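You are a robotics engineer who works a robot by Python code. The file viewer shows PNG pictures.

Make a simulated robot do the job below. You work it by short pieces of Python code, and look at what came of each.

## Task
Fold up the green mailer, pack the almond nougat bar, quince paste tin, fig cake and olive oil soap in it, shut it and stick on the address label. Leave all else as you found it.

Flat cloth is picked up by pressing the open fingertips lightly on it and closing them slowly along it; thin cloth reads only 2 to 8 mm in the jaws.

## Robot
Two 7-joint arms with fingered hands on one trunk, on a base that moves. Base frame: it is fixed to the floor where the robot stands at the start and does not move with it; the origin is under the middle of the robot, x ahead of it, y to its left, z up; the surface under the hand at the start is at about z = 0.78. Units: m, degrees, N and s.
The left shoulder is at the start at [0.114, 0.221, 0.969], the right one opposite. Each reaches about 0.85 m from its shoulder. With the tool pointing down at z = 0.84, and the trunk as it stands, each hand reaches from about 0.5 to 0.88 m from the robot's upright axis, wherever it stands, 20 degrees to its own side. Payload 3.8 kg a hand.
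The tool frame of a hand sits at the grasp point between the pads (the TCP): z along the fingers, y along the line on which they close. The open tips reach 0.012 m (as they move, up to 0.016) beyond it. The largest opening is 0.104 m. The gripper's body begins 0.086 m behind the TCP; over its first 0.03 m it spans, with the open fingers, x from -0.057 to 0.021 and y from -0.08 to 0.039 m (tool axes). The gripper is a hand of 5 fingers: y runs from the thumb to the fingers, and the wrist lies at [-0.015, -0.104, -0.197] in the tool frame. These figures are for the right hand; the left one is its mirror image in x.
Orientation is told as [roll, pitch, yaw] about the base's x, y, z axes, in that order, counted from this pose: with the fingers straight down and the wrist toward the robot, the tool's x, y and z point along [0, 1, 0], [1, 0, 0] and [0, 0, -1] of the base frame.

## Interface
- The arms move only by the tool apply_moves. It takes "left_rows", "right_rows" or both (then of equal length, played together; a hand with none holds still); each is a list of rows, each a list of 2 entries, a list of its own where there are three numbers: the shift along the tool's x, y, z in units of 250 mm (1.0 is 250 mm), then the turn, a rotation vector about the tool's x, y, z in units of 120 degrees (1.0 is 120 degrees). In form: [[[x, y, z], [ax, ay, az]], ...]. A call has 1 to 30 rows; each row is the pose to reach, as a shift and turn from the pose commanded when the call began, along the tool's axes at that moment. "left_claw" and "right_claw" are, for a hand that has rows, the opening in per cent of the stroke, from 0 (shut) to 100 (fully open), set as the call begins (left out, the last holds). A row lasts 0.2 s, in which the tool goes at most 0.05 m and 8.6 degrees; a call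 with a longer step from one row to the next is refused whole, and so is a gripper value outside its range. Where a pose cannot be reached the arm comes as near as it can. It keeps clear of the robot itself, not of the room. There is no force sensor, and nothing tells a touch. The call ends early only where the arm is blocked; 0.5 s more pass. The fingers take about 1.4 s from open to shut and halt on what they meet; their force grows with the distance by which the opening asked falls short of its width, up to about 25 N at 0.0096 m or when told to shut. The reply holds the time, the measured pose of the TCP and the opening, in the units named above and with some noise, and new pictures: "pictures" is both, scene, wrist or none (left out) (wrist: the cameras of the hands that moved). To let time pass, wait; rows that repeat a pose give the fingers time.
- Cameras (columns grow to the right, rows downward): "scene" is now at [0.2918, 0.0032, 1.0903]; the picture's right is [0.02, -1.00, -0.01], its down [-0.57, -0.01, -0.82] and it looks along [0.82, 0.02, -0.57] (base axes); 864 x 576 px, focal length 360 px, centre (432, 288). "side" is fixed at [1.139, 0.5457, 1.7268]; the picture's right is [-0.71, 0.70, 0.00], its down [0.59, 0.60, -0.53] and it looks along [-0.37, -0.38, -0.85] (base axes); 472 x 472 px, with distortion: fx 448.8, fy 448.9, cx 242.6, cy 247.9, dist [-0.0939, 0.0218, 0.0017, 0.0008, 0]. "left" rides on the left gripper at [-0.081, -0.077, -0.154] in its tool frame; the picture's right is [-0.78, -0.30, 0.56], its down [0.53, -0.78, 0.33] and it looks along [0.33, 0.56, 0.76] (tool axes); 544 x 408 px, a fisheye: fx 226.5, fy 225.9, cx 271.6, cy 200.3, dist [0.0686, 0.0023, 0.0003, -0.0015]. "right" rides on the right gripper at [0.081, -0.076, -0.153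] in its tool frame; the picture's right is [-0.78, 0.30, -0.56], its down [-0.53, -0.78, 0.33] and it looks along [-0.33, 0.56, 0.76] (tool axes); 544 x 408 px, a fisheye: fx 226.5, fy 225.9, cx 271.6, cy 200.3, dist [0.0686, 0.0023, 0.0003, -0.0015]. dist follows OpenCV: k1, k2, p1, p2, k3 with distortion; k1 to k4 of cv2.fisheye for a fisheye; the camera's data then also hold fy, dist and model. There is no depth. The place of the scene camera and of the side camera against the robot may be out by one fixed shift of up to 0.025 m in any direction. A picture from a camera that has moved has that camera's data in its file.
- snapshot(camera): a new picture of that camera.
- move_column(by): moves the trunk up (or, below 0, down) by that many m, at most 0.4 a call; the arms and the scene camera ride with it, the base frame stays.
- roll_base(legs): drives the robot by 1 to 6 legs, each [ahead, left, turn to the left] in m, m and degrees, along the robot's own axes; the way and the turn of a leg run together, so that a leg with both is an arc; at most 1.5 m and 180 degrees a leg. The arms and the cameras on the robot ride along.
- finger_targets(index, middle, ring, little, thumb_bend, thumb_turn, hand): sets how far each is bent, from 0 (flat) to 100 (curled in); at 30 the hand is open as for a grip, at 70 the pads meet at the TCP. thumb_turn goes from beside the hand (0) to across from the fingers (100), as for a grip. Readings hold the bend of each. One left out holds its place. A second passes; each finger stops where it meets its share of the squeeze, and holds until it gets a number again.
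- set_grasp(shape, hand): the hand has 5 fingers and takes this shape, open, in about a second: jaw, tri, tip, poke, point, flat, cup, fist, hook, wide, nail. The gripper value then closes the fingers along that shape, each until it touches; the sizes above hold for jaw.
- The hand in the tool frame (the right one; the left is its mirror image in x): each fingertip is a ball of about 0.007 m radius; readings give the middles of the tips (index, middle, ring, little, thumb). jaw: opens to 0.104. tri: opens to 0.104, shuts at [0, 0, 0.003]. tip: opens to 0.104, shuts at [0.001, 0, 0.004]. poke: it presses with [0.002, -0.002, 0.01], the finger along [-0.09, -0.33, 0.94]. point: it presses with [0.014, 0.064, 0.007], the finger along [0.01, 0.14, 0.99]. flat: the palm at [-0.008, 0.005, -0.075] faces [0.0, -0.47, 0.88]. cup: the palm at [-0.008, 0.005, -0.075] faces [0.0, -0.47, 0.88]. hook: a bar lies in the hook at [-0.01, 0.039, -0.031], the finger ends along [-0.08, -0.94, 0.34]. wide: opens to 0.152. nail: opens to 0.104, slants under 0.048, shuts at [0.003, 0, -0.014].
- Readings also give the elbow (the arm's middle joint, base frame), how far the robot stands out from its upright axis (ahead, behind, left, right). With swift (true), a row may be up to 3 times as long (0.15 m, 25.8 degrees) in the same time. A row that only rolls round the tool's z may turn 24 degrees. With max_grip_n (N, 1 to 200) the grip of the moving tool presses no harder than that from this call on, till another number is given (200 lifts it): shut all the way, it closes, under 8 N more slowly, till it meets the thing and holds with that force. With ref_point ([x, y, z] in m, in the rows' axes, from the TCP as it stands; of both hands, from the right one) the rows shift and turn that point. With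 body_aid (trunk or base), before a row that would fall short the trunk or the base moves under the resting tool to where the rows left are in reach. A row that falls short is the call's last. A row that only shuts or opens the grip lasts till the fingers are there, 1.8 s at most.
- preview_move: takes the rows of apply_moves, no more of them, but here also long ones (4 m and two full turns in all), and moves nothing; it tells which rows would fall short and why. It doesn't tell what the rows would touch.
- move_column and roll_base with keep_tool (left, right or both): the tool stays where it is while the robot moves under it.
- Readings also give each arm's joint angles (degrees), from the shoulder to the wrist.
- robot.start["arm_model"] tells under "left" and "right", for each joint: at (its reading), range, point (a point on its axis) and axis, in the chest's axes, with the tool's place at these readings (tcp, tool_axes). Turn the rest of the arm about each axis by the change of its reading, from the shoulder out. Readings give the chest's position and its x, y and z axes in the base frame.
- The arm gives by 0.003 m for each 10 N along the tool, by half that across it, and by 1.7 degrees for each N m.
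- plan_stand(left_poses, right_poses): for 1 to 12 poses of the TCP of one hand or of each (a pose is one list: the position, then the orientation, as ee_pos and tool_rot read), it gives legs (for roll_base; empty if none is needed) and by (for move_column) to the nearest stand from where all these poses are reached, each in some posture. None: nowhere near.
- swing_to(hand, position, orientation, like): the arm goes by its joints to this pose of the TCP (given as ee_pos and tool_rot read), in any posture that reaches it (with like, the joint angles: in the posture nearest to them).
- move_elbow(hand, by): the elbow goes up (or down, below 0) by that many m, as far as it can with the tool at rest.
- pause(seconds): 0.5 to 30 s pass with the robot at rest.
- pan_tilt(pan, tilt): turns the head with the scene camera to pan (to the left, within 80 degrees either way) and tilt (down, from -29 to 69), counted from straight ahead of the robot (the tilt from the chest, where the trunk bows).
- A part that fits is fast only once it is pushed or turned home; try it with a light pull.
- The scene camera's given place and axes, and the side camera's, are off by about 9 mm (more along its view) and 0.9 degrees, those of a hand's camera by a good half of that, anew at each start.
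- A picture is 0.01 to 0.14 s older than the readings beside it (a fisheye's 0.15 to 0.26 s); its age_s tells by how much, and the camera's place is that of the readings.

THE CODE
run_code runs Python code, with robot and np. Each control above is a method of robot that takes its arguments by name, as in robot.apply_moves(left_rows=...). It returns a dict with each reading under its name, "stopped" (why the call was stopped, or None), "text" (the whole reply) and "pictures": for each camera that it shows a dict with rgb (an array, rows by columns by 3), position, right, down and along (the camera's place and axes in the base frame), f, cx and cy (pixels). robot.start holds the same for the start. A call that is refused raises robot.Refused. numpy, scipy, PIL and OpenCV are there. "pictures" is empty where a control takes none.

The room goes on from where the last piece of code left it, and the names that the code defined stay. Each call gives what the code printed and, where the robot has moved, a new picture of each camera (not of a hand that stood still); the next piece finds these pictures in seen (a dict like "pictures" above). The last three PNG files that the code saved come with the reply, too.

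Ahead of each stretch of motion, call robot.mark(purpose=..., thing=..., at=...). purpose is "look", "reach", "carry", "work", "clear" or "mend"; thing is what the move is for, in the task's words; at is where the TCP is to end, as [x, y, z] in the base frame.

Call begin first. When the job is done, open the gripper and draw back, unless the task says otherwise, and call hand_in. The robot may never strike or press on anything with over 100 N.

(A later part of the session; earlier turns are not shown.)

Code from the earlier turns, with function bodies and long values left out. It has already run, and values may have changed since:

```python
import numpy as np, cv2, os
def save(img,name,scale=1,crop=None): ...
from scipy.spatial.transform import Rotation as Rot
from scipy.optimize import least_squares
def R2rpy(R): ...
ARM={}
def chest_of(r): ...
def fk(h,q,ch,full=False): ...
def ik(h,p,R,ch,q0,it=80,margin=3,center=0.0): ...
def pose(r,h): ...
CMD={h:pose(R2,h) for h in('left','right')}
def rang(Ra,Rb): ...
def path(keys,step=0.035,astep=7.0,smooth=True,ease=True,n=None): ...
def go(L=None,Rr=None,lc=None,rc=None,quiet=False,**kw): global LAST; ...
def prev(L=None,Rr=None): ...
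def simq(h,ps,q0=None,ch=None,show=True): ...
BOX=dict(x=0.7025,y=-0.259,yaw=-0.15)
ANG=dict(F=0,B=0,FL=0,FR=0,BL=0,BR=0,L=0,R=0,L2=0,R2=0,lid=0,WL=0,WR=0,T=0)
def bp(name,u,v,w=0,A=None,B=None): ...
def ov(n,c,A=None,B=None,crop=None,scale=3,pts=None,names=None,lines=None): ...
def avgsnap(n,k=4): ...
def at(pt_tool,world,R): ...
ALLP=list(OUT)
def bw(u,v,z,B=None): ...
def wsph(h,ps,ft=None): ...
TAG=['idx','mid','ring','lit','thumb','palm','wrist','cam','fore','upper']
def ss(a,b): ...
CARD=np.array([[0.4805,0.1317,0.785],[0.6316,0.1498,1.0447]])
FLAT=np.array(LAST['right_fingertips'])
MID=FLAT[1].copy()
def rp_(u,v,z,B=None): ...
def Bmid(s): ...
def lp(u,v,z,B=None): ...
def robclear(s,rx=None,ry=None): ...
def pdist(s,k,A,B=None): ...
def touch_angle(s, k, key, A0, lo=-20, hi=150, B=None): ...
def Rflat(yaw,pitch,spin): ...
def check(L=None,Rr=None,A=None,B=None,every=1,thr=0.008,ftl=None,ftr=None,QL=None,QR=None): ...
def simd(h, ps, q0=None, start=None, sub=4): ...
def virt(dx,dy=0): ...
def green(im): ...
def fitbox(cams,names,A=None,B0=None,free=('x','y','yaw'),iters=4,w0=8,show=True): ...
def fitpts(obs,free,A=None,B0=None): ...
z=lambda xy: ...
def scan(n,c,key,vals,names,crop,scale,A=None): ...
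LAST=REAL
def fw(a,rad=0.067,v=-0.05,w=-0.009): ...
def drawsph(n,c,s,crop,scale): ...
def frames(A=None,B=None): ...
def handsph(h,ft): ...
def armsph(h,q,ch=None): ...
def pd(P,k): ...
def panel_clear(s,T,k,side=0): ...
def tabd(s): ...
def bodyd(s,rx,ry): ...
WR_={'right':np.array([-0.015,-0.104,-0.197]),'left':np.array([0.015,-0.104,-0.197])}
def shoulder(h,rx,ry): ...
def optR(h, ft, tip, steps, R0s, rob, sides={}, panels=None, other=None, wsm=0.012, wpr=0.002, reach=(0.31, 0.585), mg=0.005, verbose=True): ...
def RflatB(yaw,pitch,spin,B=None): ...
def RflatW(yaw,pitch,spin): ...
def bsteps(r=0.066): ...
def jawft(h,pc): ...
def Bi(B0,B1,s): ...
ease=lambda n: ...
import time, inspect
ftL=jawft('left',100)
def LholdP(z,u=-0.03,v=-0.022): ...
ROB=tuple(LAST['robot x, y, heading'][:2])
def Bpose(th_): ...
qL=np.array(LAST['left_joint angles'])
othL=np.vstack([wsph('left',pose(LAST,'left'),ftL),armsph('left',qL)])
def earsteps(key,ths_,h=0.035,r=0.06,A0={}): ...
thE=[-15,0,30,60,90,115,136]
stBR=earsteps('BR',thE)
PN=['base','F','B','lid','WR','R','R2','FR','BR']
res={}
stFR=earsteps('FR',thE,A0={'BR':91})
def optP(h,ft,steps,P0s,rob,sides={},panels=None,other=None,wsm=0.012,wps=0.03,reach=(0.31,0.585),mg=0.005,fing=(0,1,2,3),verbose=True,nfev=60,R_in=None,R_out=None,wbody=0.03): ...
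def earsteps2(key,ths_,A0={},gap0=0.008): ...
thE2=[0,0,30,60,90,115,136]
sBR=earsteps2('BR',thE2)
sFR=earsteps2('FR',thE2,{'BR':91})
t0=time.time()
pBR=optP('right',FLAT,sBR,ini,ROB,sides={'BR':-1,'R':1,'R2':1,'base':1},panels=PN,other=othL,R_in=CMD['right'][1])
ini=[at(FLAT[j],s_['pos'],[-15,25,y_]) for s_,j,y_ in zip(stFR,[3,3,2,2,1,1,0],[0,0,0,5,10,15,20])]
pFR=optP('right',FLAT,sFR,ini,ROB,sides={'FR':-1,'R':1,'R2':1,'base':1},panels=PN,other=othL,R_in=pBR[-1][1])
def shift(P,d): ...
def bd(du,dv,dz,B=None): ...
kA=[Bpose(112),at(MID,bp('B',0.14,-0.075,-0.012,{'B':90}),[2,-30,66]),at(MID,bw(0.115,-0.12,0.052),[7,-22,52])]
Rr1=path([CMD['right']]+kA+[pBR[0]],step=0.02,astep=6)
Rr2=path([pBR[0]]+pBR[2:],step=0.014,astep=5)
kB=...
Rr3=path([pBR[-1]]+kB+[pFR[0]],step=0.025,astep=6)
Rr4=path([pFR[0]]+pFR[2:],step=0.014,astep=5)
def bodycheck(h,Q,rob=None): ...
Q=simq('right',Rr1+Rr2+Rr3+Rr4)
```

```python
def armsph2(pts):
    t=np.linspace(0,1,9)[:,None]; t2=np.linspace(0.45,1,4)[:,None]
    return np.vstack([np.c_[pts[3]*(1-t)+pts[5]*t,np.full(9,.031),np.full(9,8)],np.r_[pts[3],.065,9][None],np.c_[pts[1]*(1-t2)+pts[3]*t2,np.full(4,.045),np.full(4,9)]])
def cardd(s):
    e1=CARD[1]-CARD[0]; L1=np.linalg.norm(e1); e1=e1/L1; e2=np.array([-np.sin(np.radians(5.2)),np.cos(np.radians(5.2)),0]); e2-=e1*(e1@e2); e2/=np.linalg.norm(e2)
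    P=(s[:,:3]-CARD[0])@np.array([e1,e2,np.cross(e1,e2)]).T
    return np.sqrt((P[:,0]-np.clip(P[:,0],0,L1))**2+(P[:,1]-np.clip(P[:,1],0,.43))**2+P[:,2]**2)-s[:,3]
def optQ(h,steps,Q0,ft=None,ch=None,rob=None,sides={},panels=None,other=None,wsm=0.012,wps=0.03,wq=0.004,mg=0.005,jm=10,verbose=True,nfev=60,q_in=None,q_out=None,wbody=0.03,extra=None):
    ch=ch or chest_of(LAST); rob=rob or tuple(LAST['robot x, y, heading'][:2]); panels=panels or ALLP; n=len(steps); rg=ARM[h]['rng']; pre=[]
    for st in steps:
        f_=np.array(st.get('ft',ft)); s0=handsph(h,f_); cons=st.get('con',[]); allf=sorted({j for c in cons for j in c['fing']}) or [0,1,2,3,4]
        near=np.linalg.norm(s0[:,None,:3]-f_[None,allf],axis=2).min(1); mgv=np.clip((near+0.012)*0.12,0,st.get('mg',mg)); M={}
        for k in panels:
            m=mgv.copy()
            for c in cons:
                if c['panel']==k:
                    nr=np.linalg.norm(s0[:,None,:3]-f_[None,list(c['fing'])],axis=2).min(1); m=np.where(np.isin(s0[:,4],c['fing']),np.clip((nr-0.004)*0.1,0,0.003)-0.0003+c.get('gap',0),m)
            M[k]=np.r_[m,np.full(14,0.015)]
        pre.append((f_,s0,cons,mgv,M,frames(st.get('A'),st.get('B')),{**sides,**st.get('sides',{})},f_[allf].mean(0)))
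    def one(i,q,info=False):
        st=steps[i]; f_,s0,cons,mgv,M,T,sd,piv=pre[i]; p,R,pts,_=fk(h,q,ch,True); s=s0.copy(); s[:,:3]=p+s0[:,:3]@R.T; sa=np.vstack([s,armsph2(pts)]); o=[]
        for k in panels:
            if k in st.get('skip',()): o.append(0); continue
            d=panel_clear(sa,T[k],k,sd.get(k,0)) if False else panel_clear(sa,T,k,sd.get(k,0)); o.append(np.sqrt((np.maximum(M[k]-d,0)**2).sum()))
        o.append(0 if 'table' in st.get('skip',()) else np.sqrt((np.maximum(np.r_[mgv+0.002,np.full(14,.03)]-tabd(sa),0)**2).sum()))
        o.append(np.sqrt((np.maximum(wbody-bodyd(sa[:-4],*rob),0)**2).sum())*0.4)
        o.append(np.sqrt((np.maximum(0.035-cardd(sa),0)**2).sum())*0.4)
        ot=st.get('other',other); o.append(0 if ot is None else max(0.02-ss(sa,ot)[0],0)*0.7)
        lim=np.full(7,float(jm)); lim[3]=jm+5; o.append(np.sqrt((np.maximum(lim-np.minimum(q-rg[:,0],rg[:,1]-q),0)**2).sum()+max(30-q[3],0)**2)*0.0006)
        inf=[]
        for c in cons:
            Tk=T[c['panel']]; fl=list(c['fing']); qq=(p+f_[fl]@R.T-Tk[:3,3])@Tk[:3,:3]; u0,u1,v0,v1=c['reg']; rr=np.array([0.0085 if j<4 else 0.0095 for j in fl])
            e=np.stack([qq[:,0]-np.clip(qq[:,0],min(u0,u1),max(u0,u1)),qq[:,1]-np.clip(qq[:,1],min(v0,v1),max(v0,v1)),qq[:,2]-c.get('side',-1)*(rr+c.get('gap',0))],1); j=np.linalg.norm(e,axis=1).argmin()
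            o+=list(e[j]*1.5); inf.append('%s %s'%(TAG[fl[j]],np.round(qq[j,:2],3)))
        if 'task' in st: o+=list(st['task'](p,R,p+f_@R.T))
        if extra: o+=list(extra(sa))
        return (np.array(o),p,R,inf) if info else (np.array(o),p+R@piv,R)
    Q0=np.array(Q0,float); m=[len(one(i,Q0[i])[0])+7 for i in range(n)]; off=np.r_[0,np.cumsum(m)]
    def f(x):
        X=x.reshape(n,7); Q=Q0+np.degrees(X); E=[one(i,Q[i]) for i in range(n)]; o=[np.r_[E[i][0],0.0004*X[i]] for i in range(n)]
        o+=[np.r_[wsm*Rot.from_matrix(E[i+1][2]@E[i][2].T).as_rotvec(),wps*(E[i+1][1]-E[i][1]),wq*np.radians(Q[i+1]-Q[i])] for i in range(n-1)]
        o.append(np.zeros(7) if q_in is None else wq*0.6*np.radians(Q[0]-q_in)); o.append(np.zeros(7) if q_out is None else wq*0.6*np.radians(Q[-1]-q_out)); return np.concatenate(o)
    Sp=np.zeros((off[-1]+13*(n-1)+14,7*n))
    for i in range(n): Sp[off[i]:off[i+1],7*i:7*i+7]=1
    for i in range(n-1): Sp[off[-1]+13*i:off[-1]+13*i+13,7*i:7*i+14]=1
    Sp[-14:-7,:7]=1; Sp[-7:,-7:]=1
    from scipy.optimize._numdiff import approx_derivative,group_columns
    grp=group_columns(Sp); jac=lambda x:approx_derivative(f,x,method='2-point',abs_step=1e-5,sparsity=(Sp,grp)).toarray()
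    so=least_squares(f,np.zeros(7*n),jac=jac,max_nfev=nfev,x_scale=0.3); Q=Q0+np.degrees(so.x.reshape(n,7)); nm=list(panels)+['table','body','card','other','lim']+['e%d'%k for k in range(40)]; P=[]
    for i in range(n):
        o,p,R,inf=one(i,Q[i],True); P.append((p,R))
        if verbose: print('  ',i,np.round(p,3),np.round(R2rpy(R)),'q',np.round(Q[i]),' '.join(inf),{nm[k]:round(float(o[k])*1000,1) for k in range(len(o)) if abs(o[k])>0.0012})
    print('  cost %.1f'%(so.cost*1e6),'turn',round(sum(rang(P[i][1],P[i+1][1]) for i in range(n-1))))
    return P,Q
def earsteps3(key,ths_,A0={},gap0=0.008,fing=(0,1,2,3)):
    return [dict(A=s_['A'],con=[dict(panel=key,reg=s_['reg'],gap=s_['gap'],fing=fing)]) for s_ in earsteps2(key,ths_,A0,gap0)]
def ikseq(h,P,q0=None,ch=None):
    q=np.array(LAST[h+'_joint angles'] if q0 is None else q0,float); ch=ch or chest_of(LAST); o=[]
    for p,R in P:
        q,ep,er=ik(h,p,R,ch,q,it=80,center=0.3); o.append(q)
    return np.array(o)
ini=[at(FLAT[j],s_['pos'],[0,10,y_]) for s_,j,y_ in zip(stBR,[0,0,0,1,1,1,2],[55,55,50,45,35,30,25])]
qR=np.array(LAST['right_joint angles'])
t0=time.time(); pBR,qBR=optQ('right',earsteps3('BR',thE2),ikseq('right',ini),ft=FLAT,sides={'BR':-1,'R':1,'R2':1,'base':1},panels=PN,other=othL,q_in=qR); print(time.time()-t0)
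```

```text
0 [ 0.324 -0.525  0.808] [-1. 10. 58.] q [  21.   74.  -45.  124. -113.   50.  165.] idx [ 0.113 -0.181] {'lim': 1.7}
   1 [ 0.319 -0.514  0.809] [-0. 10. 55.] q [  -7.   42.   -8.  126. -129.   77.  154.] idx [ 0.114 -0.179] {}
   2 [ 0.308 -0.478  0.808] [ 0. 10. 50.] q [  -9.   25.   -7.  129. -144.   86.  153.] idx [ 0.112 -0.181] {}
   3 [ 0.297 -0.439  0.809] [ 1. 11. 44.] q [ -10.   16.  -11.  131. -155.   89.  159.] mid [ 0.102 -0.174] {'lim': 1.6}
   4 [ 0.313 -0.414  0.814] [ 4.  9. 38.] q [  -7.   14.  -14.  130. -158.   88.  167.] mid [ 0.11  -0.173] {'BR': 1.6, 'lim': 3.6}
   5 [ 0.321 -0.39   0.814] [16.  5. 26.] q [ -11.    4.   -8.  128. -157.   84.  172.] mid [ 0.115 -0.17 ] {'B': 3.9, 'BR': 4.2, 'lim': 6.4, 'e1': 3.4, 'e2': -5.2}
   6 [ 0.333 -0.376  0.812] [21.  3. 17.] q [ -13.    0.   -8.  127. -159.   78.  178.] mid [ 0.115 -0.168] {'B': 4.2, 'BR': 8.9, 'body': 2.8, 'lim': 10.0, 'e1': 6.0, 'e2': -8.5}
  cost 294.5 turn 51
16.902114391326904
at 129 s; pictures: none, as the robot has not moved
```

```python
def ikseq(h,P,q0=None,ch=None,center=0.0):
    q=np.array(LAST[h+'_joint angles'] if q0 is None else q0,float); ch=ch or chest_of(LAST); o=[]; cur=fk(h,q,ch)
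    for tg in P:
        for p,R in path([cur,tg],step=0.03,astep=6,ease=False): q,ep,er=ik(h,p,R,ch,q,it=30,center=center)
        o.append(q); cur=tg
    return np.array(o)
Qi=ikseq('right',ini); print(np.round(Qi))
t0=time.time(); pBR,qBR=optQ('right',earsteps3('BR',thE2),Qi,ft=FLAT,sides={'BR':-1,'R':1,'R2':1,'base':1},panels=PN,other=othL,q_in=qR); print(time.time()-t0)
```

```text
[[  26.   75.  -51.  124. -113.   49.  169.]
 [  12.   69.  -35.  126. -118.   55.  169.]
 [  -3.   47.  -18.  130. -134.   73.  169.]
 [  -7.   29.  -17.  134. -150.   84.  169.]
 [  -7.   14.  -16.  131. -161.   88.  169.]
 [  -4.   11.  -14.  127. -161.   89.  169.]
 [  -2.    7.  -14.  122. -161.   86.  169.]]
   0 [ 0.324 -0.525  0.808] [-1. 10. 58.] q [  26.   75.  -51.  124. -113.   49.  165.] idx [ 0.113 -0.182] {'lim': 1.9}
   1 [ 0.321 -0.517  0.809] [-1. 10. 57.] q [  12.   69.  -35.  126. -118.   55.  166.] idx [ 0.113 -0.182] {'lim': 2.3}
   2 [ 0.311 -0.481  0.809] [-1. 10. 52.] q [  -3.   47.  -18.  129. -134.   72.  166.] idx [ 0.112 -0.183] {'lim': 2.2}
   3 [ 0.301 -0.444  0.809] [-1. 11. 46.] q [  -7.   28.  -16.  131. -150.   84.  166.] mid [ 0.103 -0.172] {'lim': 2.7}
   4 [ 0.313 -0.415  0.814] [ 4.  9. 38.] q [  -7.   14.  -14.  130. -158.   88.  167.] mid [ 0.11  -0.173] {'BR': 1.6, 'lim': 3.6}
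   5 [ 0.321 -0.39   0.814] [16.  5. 26.] q [ -11.    4.   -8.  128. -157.   84.  172.] mid [ 0.115 -0.17 ] {'B': 3.9, 'BR': 4.3, 'lim': 6.4, 'e1': 3.5, 'e2': -5.3}
   6 [ 0.333 -0.376  0.812] [21.  3. 17.] q [ -13.    0.   -8.  127. -159.   78.  178.] mid [ 0.115 -0.168] {'B': 4.1, 'BR': 9.0, 'body': 2.9, 'lim': 10.0, 'e1': 6.0, 'e2': -8.5}
  cost 299.8 turn 52
13.311974048614502
at 129 s; pictures: none, as the robot has not moved
```

```python
Qi=Q[[11,12,15,18,21,24,27]]; print(np.round(Qi))
t0=time.time(); pBR,qBR=optQ('right',earsteps3('BR',thE2),Qi,ft=FLAT,sides={'BR':-1,'R':1,'R2':1,'base':1},panels=PN,other=othL,q_in=qR,nfev=80); print(time.time()-t0)
```

```text
[[  6.  79. -51. 121.  57.  -4.   5.]
 [ -7.  76. -37. 123.  47.  -9.  13.]
 [-19.  64. -24. 128.  32. -23.  23.]
 [-20.  51. -25. 131.  20. -36.  27.]
 [-17.  36. -28. 131.   7. -49.  31.]
 [-13.  24. -32. 128.  -5. -56.  34.]
 [ -9.  18. -34. 124. -10. -59.  36.]]
   0 [ 0.31  -0.469  0.753] [ 24. -15.  26.] q [ 12.  74. -60. 115.  48.   2.  26.] idx [ 0.101 -0.161] {}
   1 [ 0.305 -0.46   0.756] [ 23. -13.  25.] q [ -5.  70. -41. 118.  45.  -7.  26.] idx [ 0.101 -0.161] {}
   2 [ 0.295 -0.435  0.761] [ 23. -11.  23.] q [-16.  61. -29. 123.  35. -18.  29.] idx [ 0.102 -0.167] {}
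   3 [ 0.281 -0.391  0.774] [ 22. -10.  19.] q [-21.  48. -26. 129.  22. -30.  33.] mid [ 0.101 -0.172] {}
   4 [ 0.302 -0.366  0.78 ] [21. -9. 14.] q [-18.  37. -27. 129.  13. -40.  35.] mid [ 0.105 -0.172] {}
   5 [ 0.326 -0.346  0.787] [21. -8.  9.] q [-14.  28. -29. 127.   5. -47.  38.] mid [ 0.111 -0.181] {}
   6 [ 0.349 -0.331  0.792] [20. -8.  6.] q [-10.  22. -31. 124.   1. -52.  40.] ring [ 0.112 -0.172] {}
  cost 22.0 turn 24
27.601892232894897
at 129 s; pictures: none, as the robot has not moved
```

```python
kA=[Bpose(112),at(MID,bp('B',0.14,-0.075,-0.012,{'B':90}),[5,-30,62]),at(MID,bw(0.115,-0.115,0.048),[15,-22,43])]
Rr1=path([CMD['right']]+kA+[pBR[0]],step=0.02,astep=6)
Rr2=path([pBR[0]]+pBR[2:],step=0.014,astep=5)
Q=simq('right',Rr1+Rr2); print(len(Rr1),len(Rr2),bodycheck('right',Q))
check(None,Rr1[4:],ftl=ftL,ftr=FLAT,QL=[qL],QR=Q[4:],thr=0.006,every=1)
_=prev(None,Rr1+Rr2)
```

```text
right worst 0.0332 7.0 min [  45.   33. -146.   74.   26.   10.  -67.] max [ 98.  76. -97. 129. 163.  59.  40.] end [  96.   33. -146.  124.  163.   59.  -30.]
11 15 [254. 259. 266. 272. 269. 261. 248. 232. 215. 199. 183. 172. 159. 146. 131. 116. 100.  85.  72.  66.  64.  65.  67.  71.  89.  83.]
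0 L['base:idx- -7', 'F:palm+ -3'] | L tab -8 mid | R['B:idx- 5']
1 L['base:idx- -7', 'F:palm+ -3'] | L tab -8 mid
2 L['base:idx- -7', 'F:palm+ -3'] | L tab -8 mid
3 L['base:idx- -7', 'F:palm+ -3'] | L tab -8 mid
4 L['base:idx- -7', 'F:palm+ -3'] | L tab -8 mid
5 L['base:idx- -7', 'F:palm+ -3'] | L tab -8 mid
6 L['base:idx- -7', 'F:palm+ -3'] | L tab -8 mid
every row is in reach
right fingertips at the last pose, as now bent (base frame): [[0.439, -0.318, 0.83], [0.454, -0.337, 0.821], [0.448, -0.36, 0.816], [0.428, -0.387, 0.817], [0.395, -0.305, 0.857]]
at 131 s; pictures: scene, side
```

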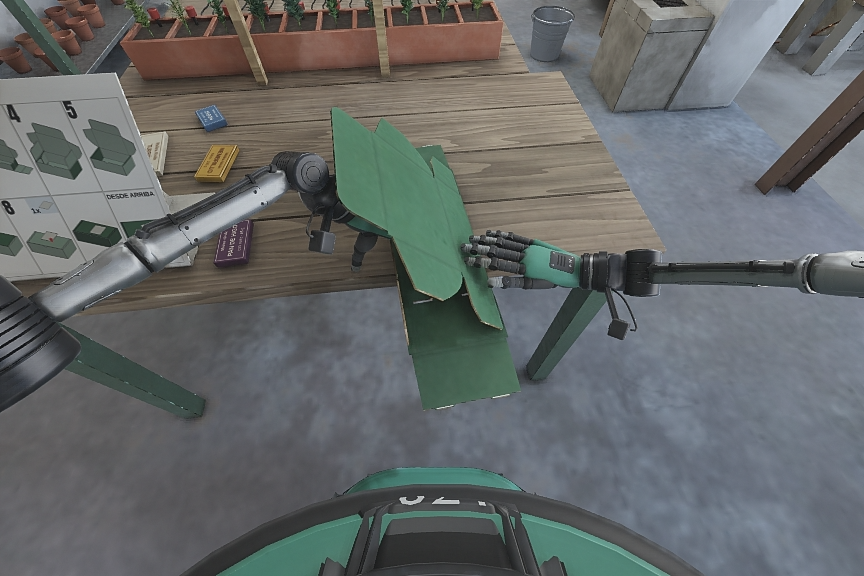

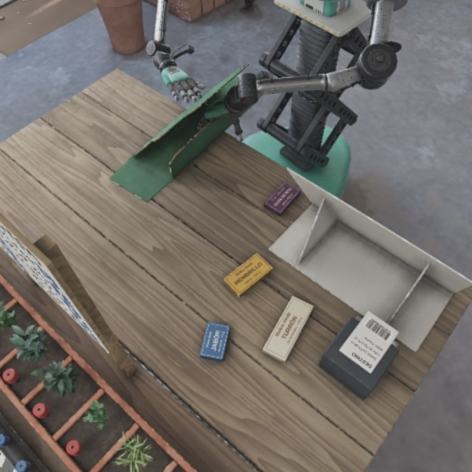

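```python
robot.mark(purpose='reach',thing='green mailer (right back ear)',at=[float(x) for x in Rr1[-1][0]])
ok=go(None,Rr1)
cs=avgsnap('scene',3); cd=avgsnap('side',3); cL=avgsnap('left',2); cR=avgsnap('right',2)
CM=[('scene',cs),('side',cd),('left',cL),('right',cR)]
A_,B_=fitbox(CM,['L2','R2','L','R','BR','BL','lid','T','WL','WR'],A={'B':89},free=('x','y','yaw','B','lid'),w0=12)
A_,B_=fitbox(CM,['F','FL','FR'],A=A_,B0=B_,free=('F',))
save(ov('scene',cs,A_,B_,scale=2),'a.png'); save(ov('right',cR,A_,B_,scale=2),'b.png'); save(ov('side',cd,A_,B_,scale=3),'c.png')
```

```text
NOTE ["right joints allow a turn about the tool's z of: [0.0, 0.0]"]
left [ 0.4775 -0.2271  0.7977] [0.7, 2.9, -78.6] err mm [ 2.7 -3.9  9.5] 2.2deg w 0.0943 jaw q [ 52.  36. -63.  84.  80. -59. -45.]
right [ 0.3096 -0.4695  0.7513] [24.2, -15.2, 26.6] err mm [-0.2 -0.5 -1.2] 0.3deg w 0.0957 flat q [ 44.  76. -96. 115.  83.  10.  -3.]
t 133.6 stopped None
{'x': 0.5262, 'y': -0.3068, 'yaw': -79.2697, 'B': 92.9988, 'lid': -7.4415} n 410 med 0.63
{'F': 90.6146} n 234 med 0.62
scene crop (357, 8, 558, 429) scale 2
right crop (70, 0, 429, 245) scale 2
side crop (87, 0, 287, 221) scale 3
at 135 s; pictures: scene, right, side, a.png, b.png, c.png
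```

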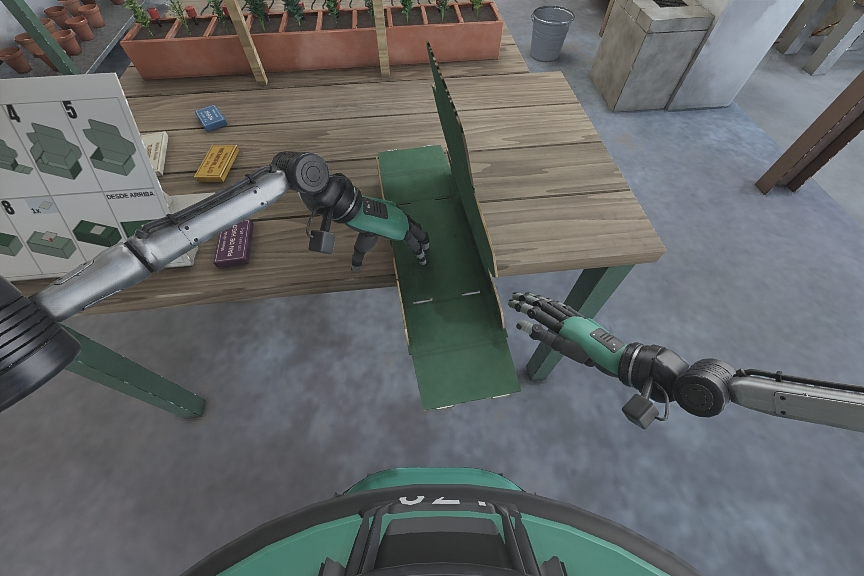

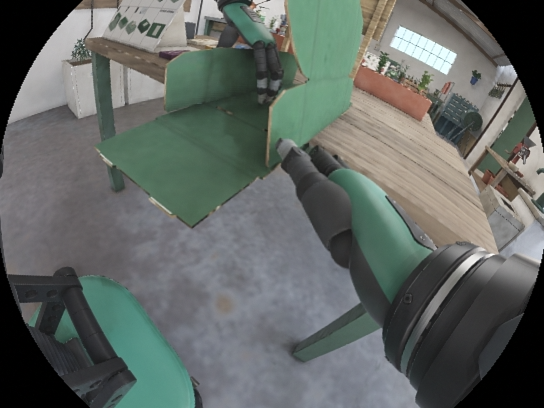

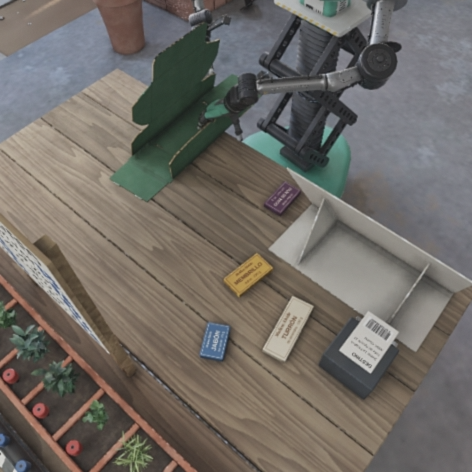

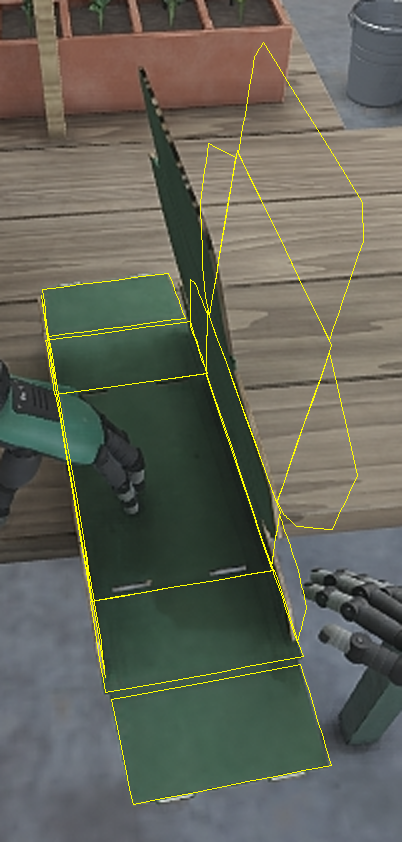

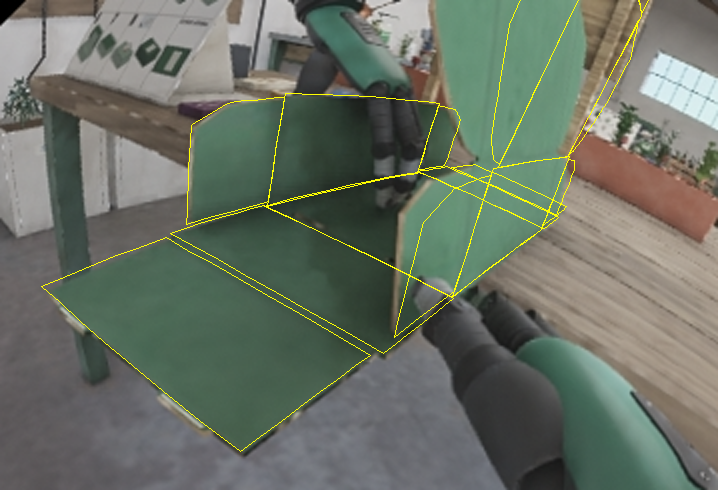

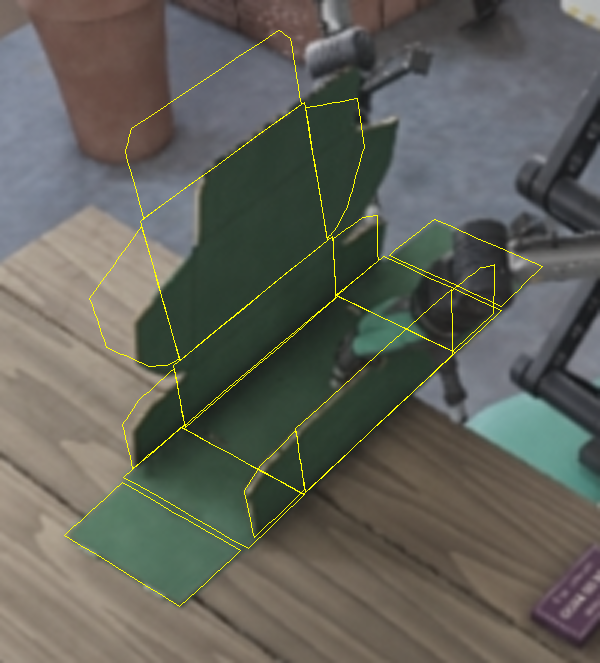

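```python
BOX.update({k:B_[k] for k in('x','y','yaw')})
A_,B_=fitbox(CM,['BR','BL','lid','T','WL','WR'],A={'B':102,'lid':0},free=('B','lid','T'),w0=10)
save(ov('scene',cs,A_,B_,scale=2),'a.png'); save(ov('right',cR,A_,B_,scale=2),'b.png'); save(ov('side',cd,A_,B_,scale=3),'c.png')
for k in range(3):
    c1=avgsnap('side',2); c2=avgsnap('scene',2); fitbox([('side',c1),('scene',c2)],['BR','BL','lid','T','WL','WR'],A=A_,free=('B',))
```

```text
{'B': 101.3766, 'lid': 2.9216, 'T': -1.36} n 350 med 1.05
scene crop (356, 21, 542, 429) scale 2
right crop (70, 0, 381, 245) scale 2
side crop (87, 1, 287, 221) scale 3
{'B': 101.4395} n 221 med 1.11
{'B': 101.4509} n 222 med 1.11
{'B': 101.4555} n 218 med 1.11
at 139 s; pictures: a.png, b.png, c.png
```

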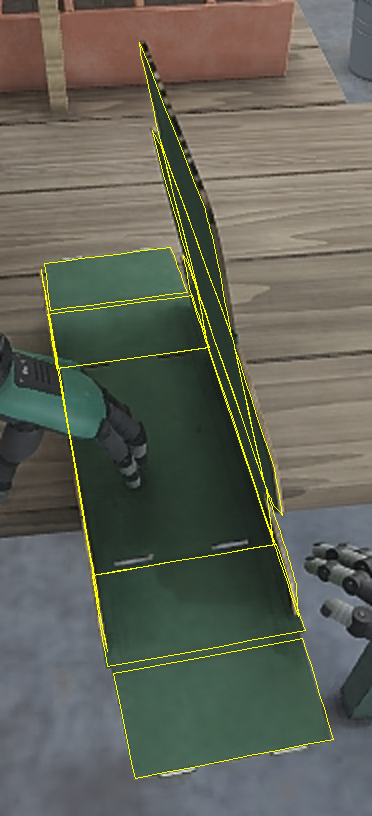

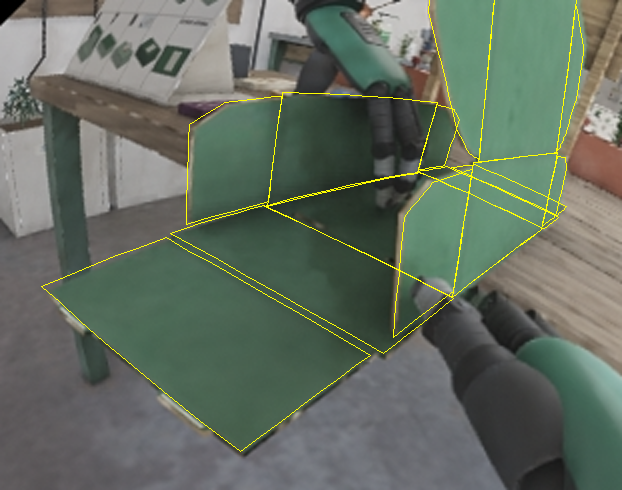

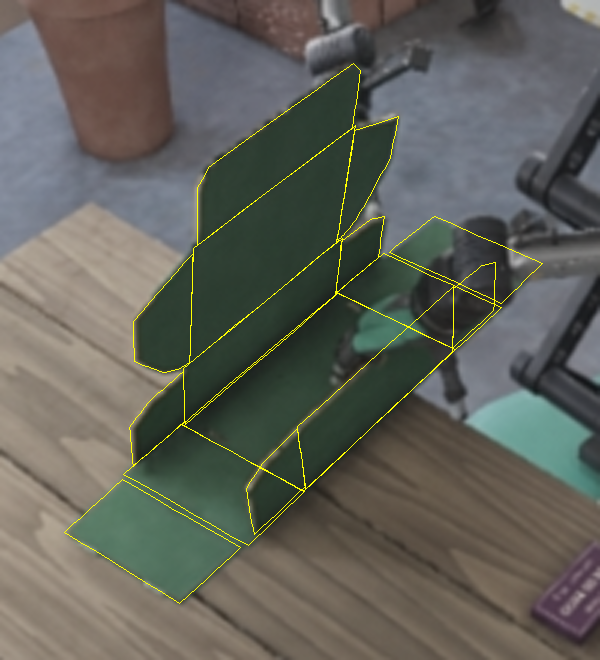

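```python
ANG['B']=102; ANG['F']=90
othL=np.vstack([wsph('left',pose(LAST,'left'),ftL),armsph('left',np.array(LAST['left_joint angles']))])
thE3=[0,30,60,90,110,128]; BE=[103,100,95,92,90,86]
st=[]
for t_,b_ in zip(thE3,BE):
    r0=0.045 if t_<50 else 0.053; h0,h1=(0.022,0.036) if t_<80 else (0.032,0.045)
    st.append(dict(A={'B':b_,'BR':t_},con=[dict(panel='BR',reg=(0.079+h0,0.079+h1,-0.1205-r0,-0.1205-0.064),fing=(0,1,2,3))]))
qR=np.array(LAST['right_joint angles'])
pBR,qBR2=optQ('right',st,qBR[1:],ft=FLAT,sides={'BR':-1,'R':1,'R2':1,'base':1},panels=PN,other=othL,nfev=50)
Rr2=path([CMD['right']]+pBR,step=0.014,astep=5); print(len(Rr2))
_=prev(None,Rr2)
```

```text
0 [ 0.291 -0.445  0.766] [29. -8. 18.] q [-14.  66. -31. 123.  41. -14.  35.] idx [ 0.101 -0.165] {}
   1 [ 0.285 -0.418  0.769] [30. -8. 17.] q [-18.  58. -28. 125.  35. -20.  36.] idx [ 0.108 -0.168] {}
   2 [ 0.276 -0.378  0.779] [31. -7. 14.] q [-21.  47. -26. 129.  26. -29.  38.] mid [ 0.104 -0.173] {}
   3 [ 0.299 -0.354  0.79 ] [31. -7.  9.] q [-18.  37. -26. 128.  20. -37.  40.] mid [ 0.111 -0.173] {}
   4 [ 0.317 -0.342  0.795] [32. -5.  4.] q [-17.  29. -26. 128.  14. -43.  43.] mid [ 0.111 -0.173] {}
   5 [ 0.335 -0.335  0.801] [33. -4. -2.] q [-16.  23. -25. 127.   9. -47.  46.] mid [ 0.111 -0.174] {}
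  cost 6.4 turn 20
15
every row is in reach
right fingertips at the last pose, as now bent (base frame): [[0.429, -0.342, 0.833], [0.44, -0.359, 0.818], [0.431, -0.379, 0.809], [0.409, -0.403, 0.806], [0.389, -0.329, 0.865]]
at 142 s; pictures: scene, side
```

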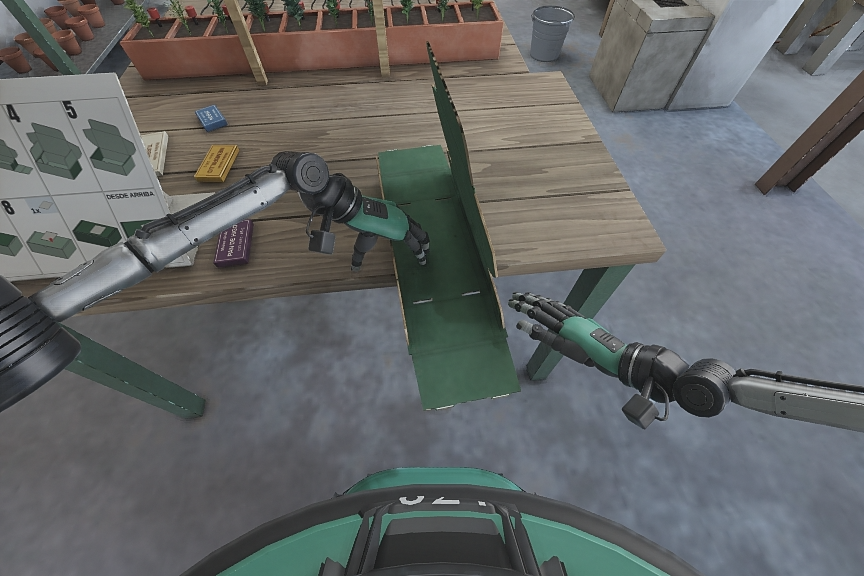

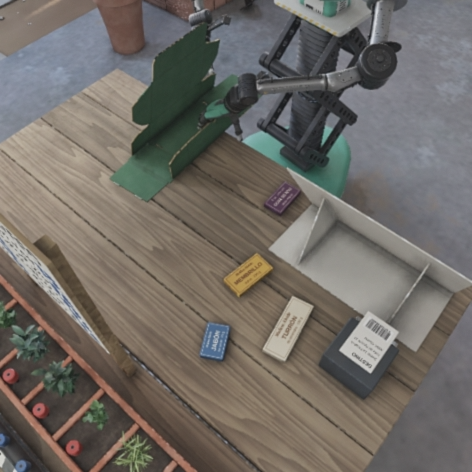

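```python
robot.mark(purpose='work',thing='green mailer (right back ear)',at=[float(x) for x in Rr2[-1][0]])
ok=go(None,Rr2[:9])
def snaps(names=('scene','side','left','right')):
    global cs,cd,cL,cR,CM
    cs=avgsnap('scene',2); cd=avgsnap('side',2); cL=avgsnap('left',2); cR=avgsnap('right',2); CM=[('scene',cs),('side',cd),('left',cL),('right',cR)]
snaps()
A_,B_=fitbox(CM,['lid','T','WL','WR','BL'],A={'B':97},free=('B',),w0=12)
A_['BR']=70
save(ov('scene',cs,A_,B_,scale=3,crop=(370,200,600,420)),'a.png'); save(ov('right',cR,A_,B_,scale=2.5,crop=(100,0,440,280)),'b.png'); save(ov('left',cL,A_,B_,scale=2.5,crop=(180,0,520,240)),'c.png')
```

```text
NOTE ["right joints allow a turn about the tool's z of: [10.0, -20.0]"]
left [ 0.4775 -0.2269  0.7976] [0.7, 2.9, -78.6] err mm [ 2.7 -3.7  9.4] 2.2deg w 0.0944 jaw q [ 52.  36. -63.  84.  80. -59. -45.]
right [ 0.2787 -0.3709  0.7838] [30.7, -7.4, 12.5] err mm [-0.2 -0.4  1.6] 0.5deg w 0.0 flat q [  58.   66. -112.  129.  153.   33.  -56.]
t 143.9 stopped None
{'B': 97.0562} n 286 med 1.13
scene crop (370, 200, 600, 420) scale 3
right crop (100, 0, 440, 280) scale 2.5
left crop (180, 0, 520, 240) scale 2.5
at 145 s; pictures: scene, right, side, a.png, b.png, c.png
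```

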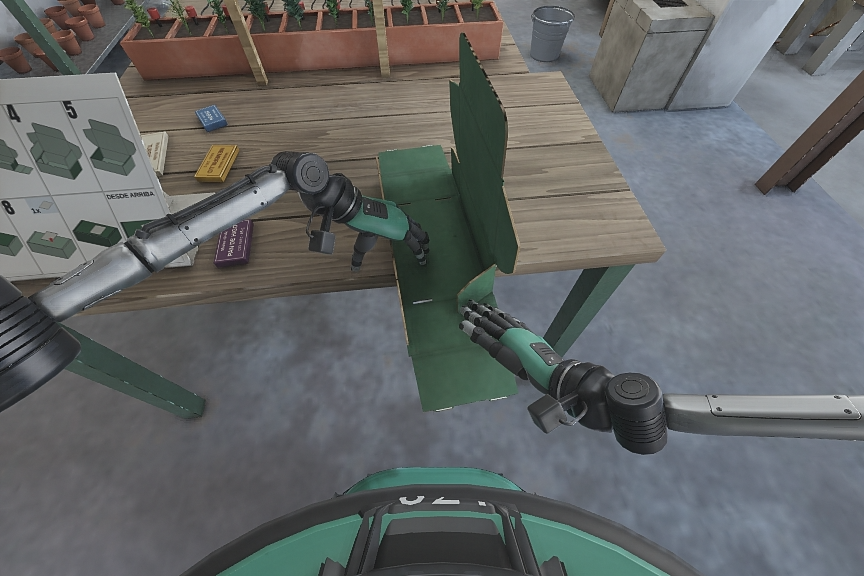

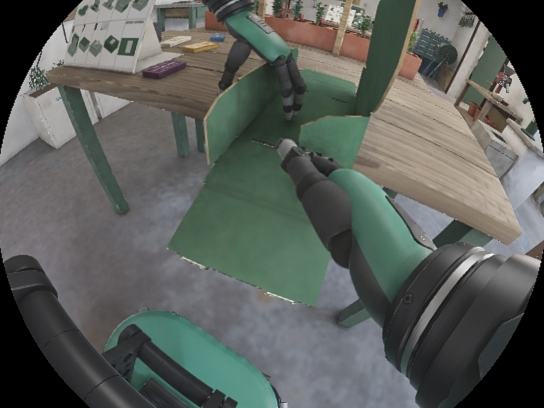

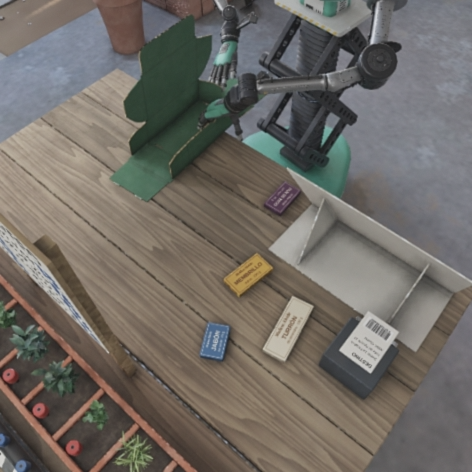

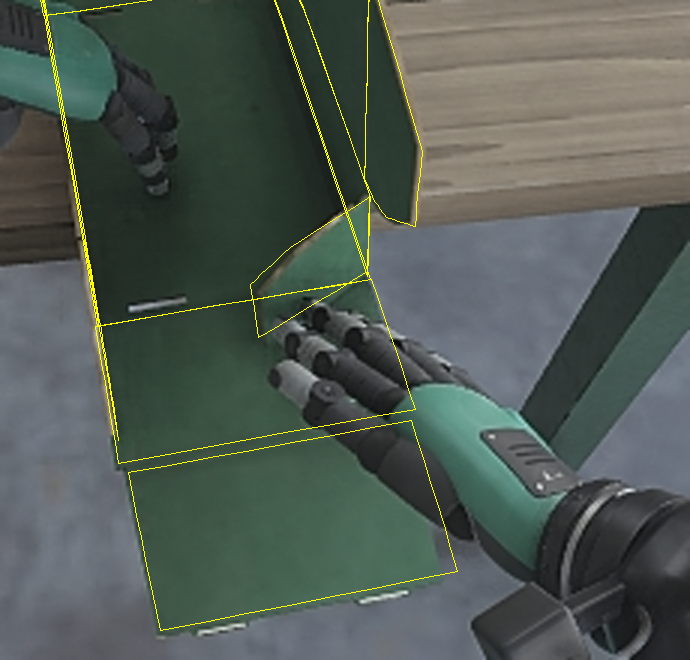

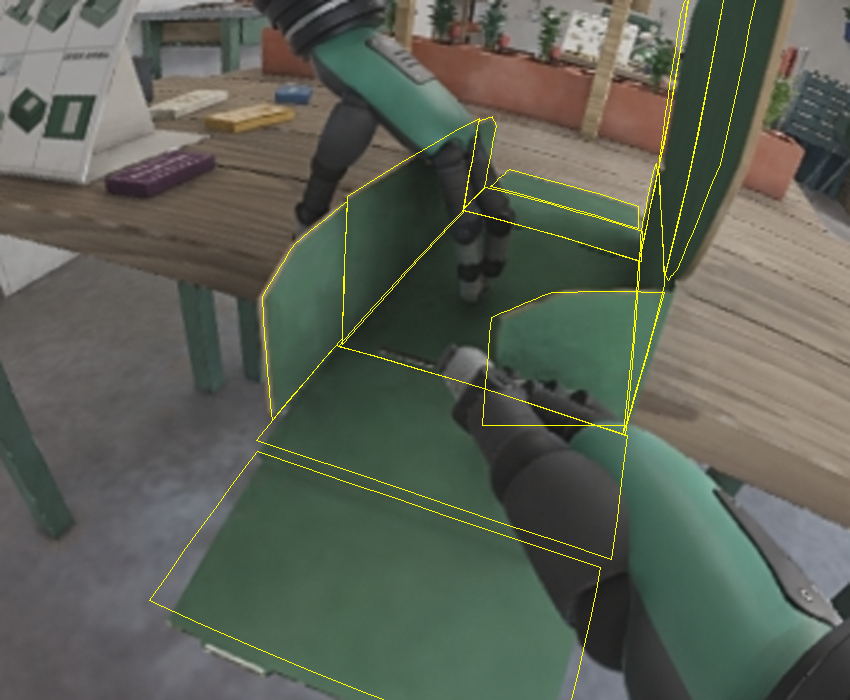

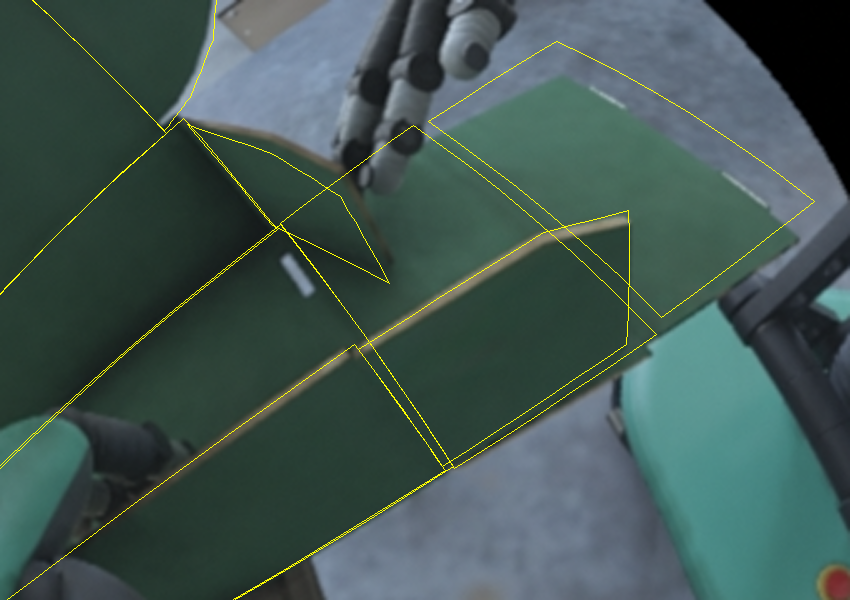

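```python
rest_=Rr2[9:]; r_p=prev(None,rest_)
if 'every row is in reach' in r_p['text']:
    ok=go(None,rest_); snaps()
    A_,B_=fitbox(CM,['lid','T','WL','WR','BL'],A={'B':90},free=('B',),w0=12)
    A_['BR']=126
    save(ov('scene',cs,A_,B_,scale=3,crop=(370,200,600,420)),'a.png'); save(ov('right',cR,A_,B_,scale=2.5,crop=(100,0,440,280)),'b.png'); save(ov('left',cL,A_,B_,scale=2.5,crop=(180,0,520,240)),'c.png')
```

```text
right hand would fall short: row 6 (row 6: joint 5 at its end (1 is at the shoulder); short by 0.005 m and 1.0 degrees; another posture of the arm reaches the last pose; with body_aid the robot looks for a place from which the rows are in reach)
right fingertips at the last pose, as now bent (base frame): [[0.427, -0.339, 0.831], [0.44, -0.359, 0.818], [0.431, -0.379, 0.809], [0.409, -0.403, 0.806], [0.389, -0.329, 0.865]]
at 147 s; pictures: scene, side
```

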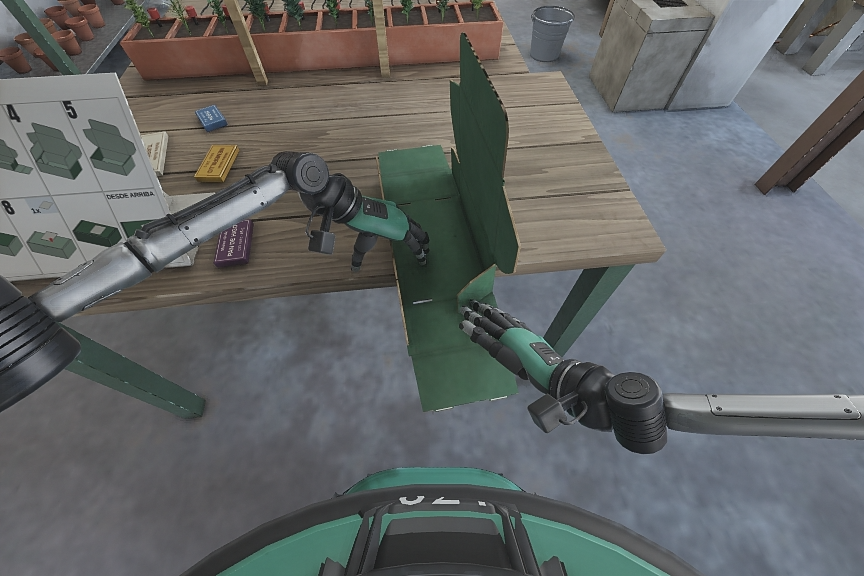

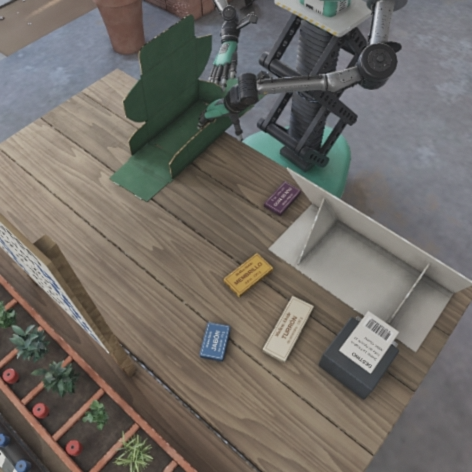

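```python
qR=np.array(LAST['right_joint angles'])
st2=[dict(A={'B':97,'BR':64},task=lambda p,R,t:np.r_[(p-CMD['right'][0])*0.5,0.1*Rot.from_matrix(R@CMD['right'][1].T).as_rotvec()],skip=('BR',))]+st[3:]
Qi=np.vstack([qR,ikseq('right',pBR[3:])])
pBR3,qBR3=optQ('right',st2,Qi,ft=FLAT,sides={'BR':-1,'R':1,'R2':1,'base':1},panels=PN,other=othL,nfev=50,jm=12,q_in=qR)
rest_=path([CMD['right']]+pBR3[1:],step=0.012,astep=5); print(len(rest_)); r_p=prev(None,rest_)
```

```text
0 [ 0.279 -0.37   0.782] [31. -7. 13.] q [  63.   64. -117.  129.  152.   33.  -53.]  {}
   1 [ 0.299 -0.35   0.789] [34. -8.  8.] q [  65.   59. -119.  127.  152.   39.  -45.] mid [ 0.111 -0.174] {}
   2 [ 0.318 -0.338  0.793] [37. -7.  2.] q [  73.   53. -126.  126.  152.   45.  -34.] mid [ 0.112 -0.173] {}
   3 [ 0.336 -0.333  0.797] [39. -7. -3.] q [  78.   48. -130.  124.  152.   50.  -25.] mid [ 0.111 -0.173] {}
  cost 5.4 turn 17
7
every row is in reach
right fingertips at the last pose, as now bent (base frame): [[0.427, -0.341, 0.832], [0.439, -0.359, 0.818], [0.432, -0.378, 0.806], [0.409, -0.401, 0.799], [0.386, -0.334, 0.865]]
at 149 s; pictures: scene, side
```

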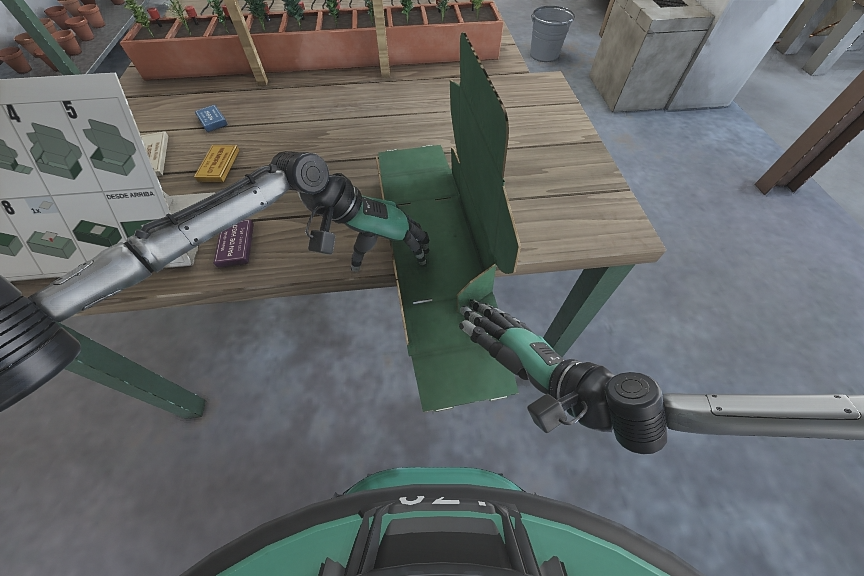

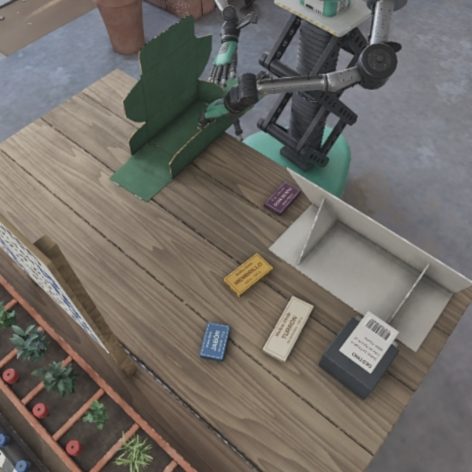

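```python
ok=go(None,rest_); snaps()
A_,B_=fitbox(CM,['lid','T','WL','WR','BL'],A={'B':90},free=('B',),w0=12)
A_['BR']=126
save(ov('scene',cs,A_,B_,scale=3,crop=(370,200,600,420)),'a.png'); save(ov('right',cR,A_,B_,scale=2.5,crop=(100,0,440,280)),'b.png'); save(ov('left',cL,A_,B_,scale=2.5,crop=(180,0,520,240)),'c.png')
```

```text
NOTE ["right joints allow a turn about the tool's z of: [10.0, -30.0]"]
left [ 0.4765 -0.2251  0.798 ] [0.8, 2.7, -78.5] err mm [ 1.7 -1.9  9.8] 2.4deg w 0.0948 jaw q [ 52.  36. -63.  84.  80. -59. -45.]
right [ 0.3355 -0.3323  0.7968] [39.2, -6.8, -2.8] err mm [-0.9  0.5 -0.4] 0.2deg w 0.0 flat q [  53.   56. -104.  124.  155.   43.  -43.]
t 153.1 stopped None
{'B': 91.5727} n 290 med 0.87
scene crop (370, 200, 600, 420) scale 3
right crop (100, 0, 440, 280) scale 2.5
left crop (180, 0, 520, 240) scale 2.5
at 154 s; pictures: scene, right, side, a.png, b.png, c.png
```

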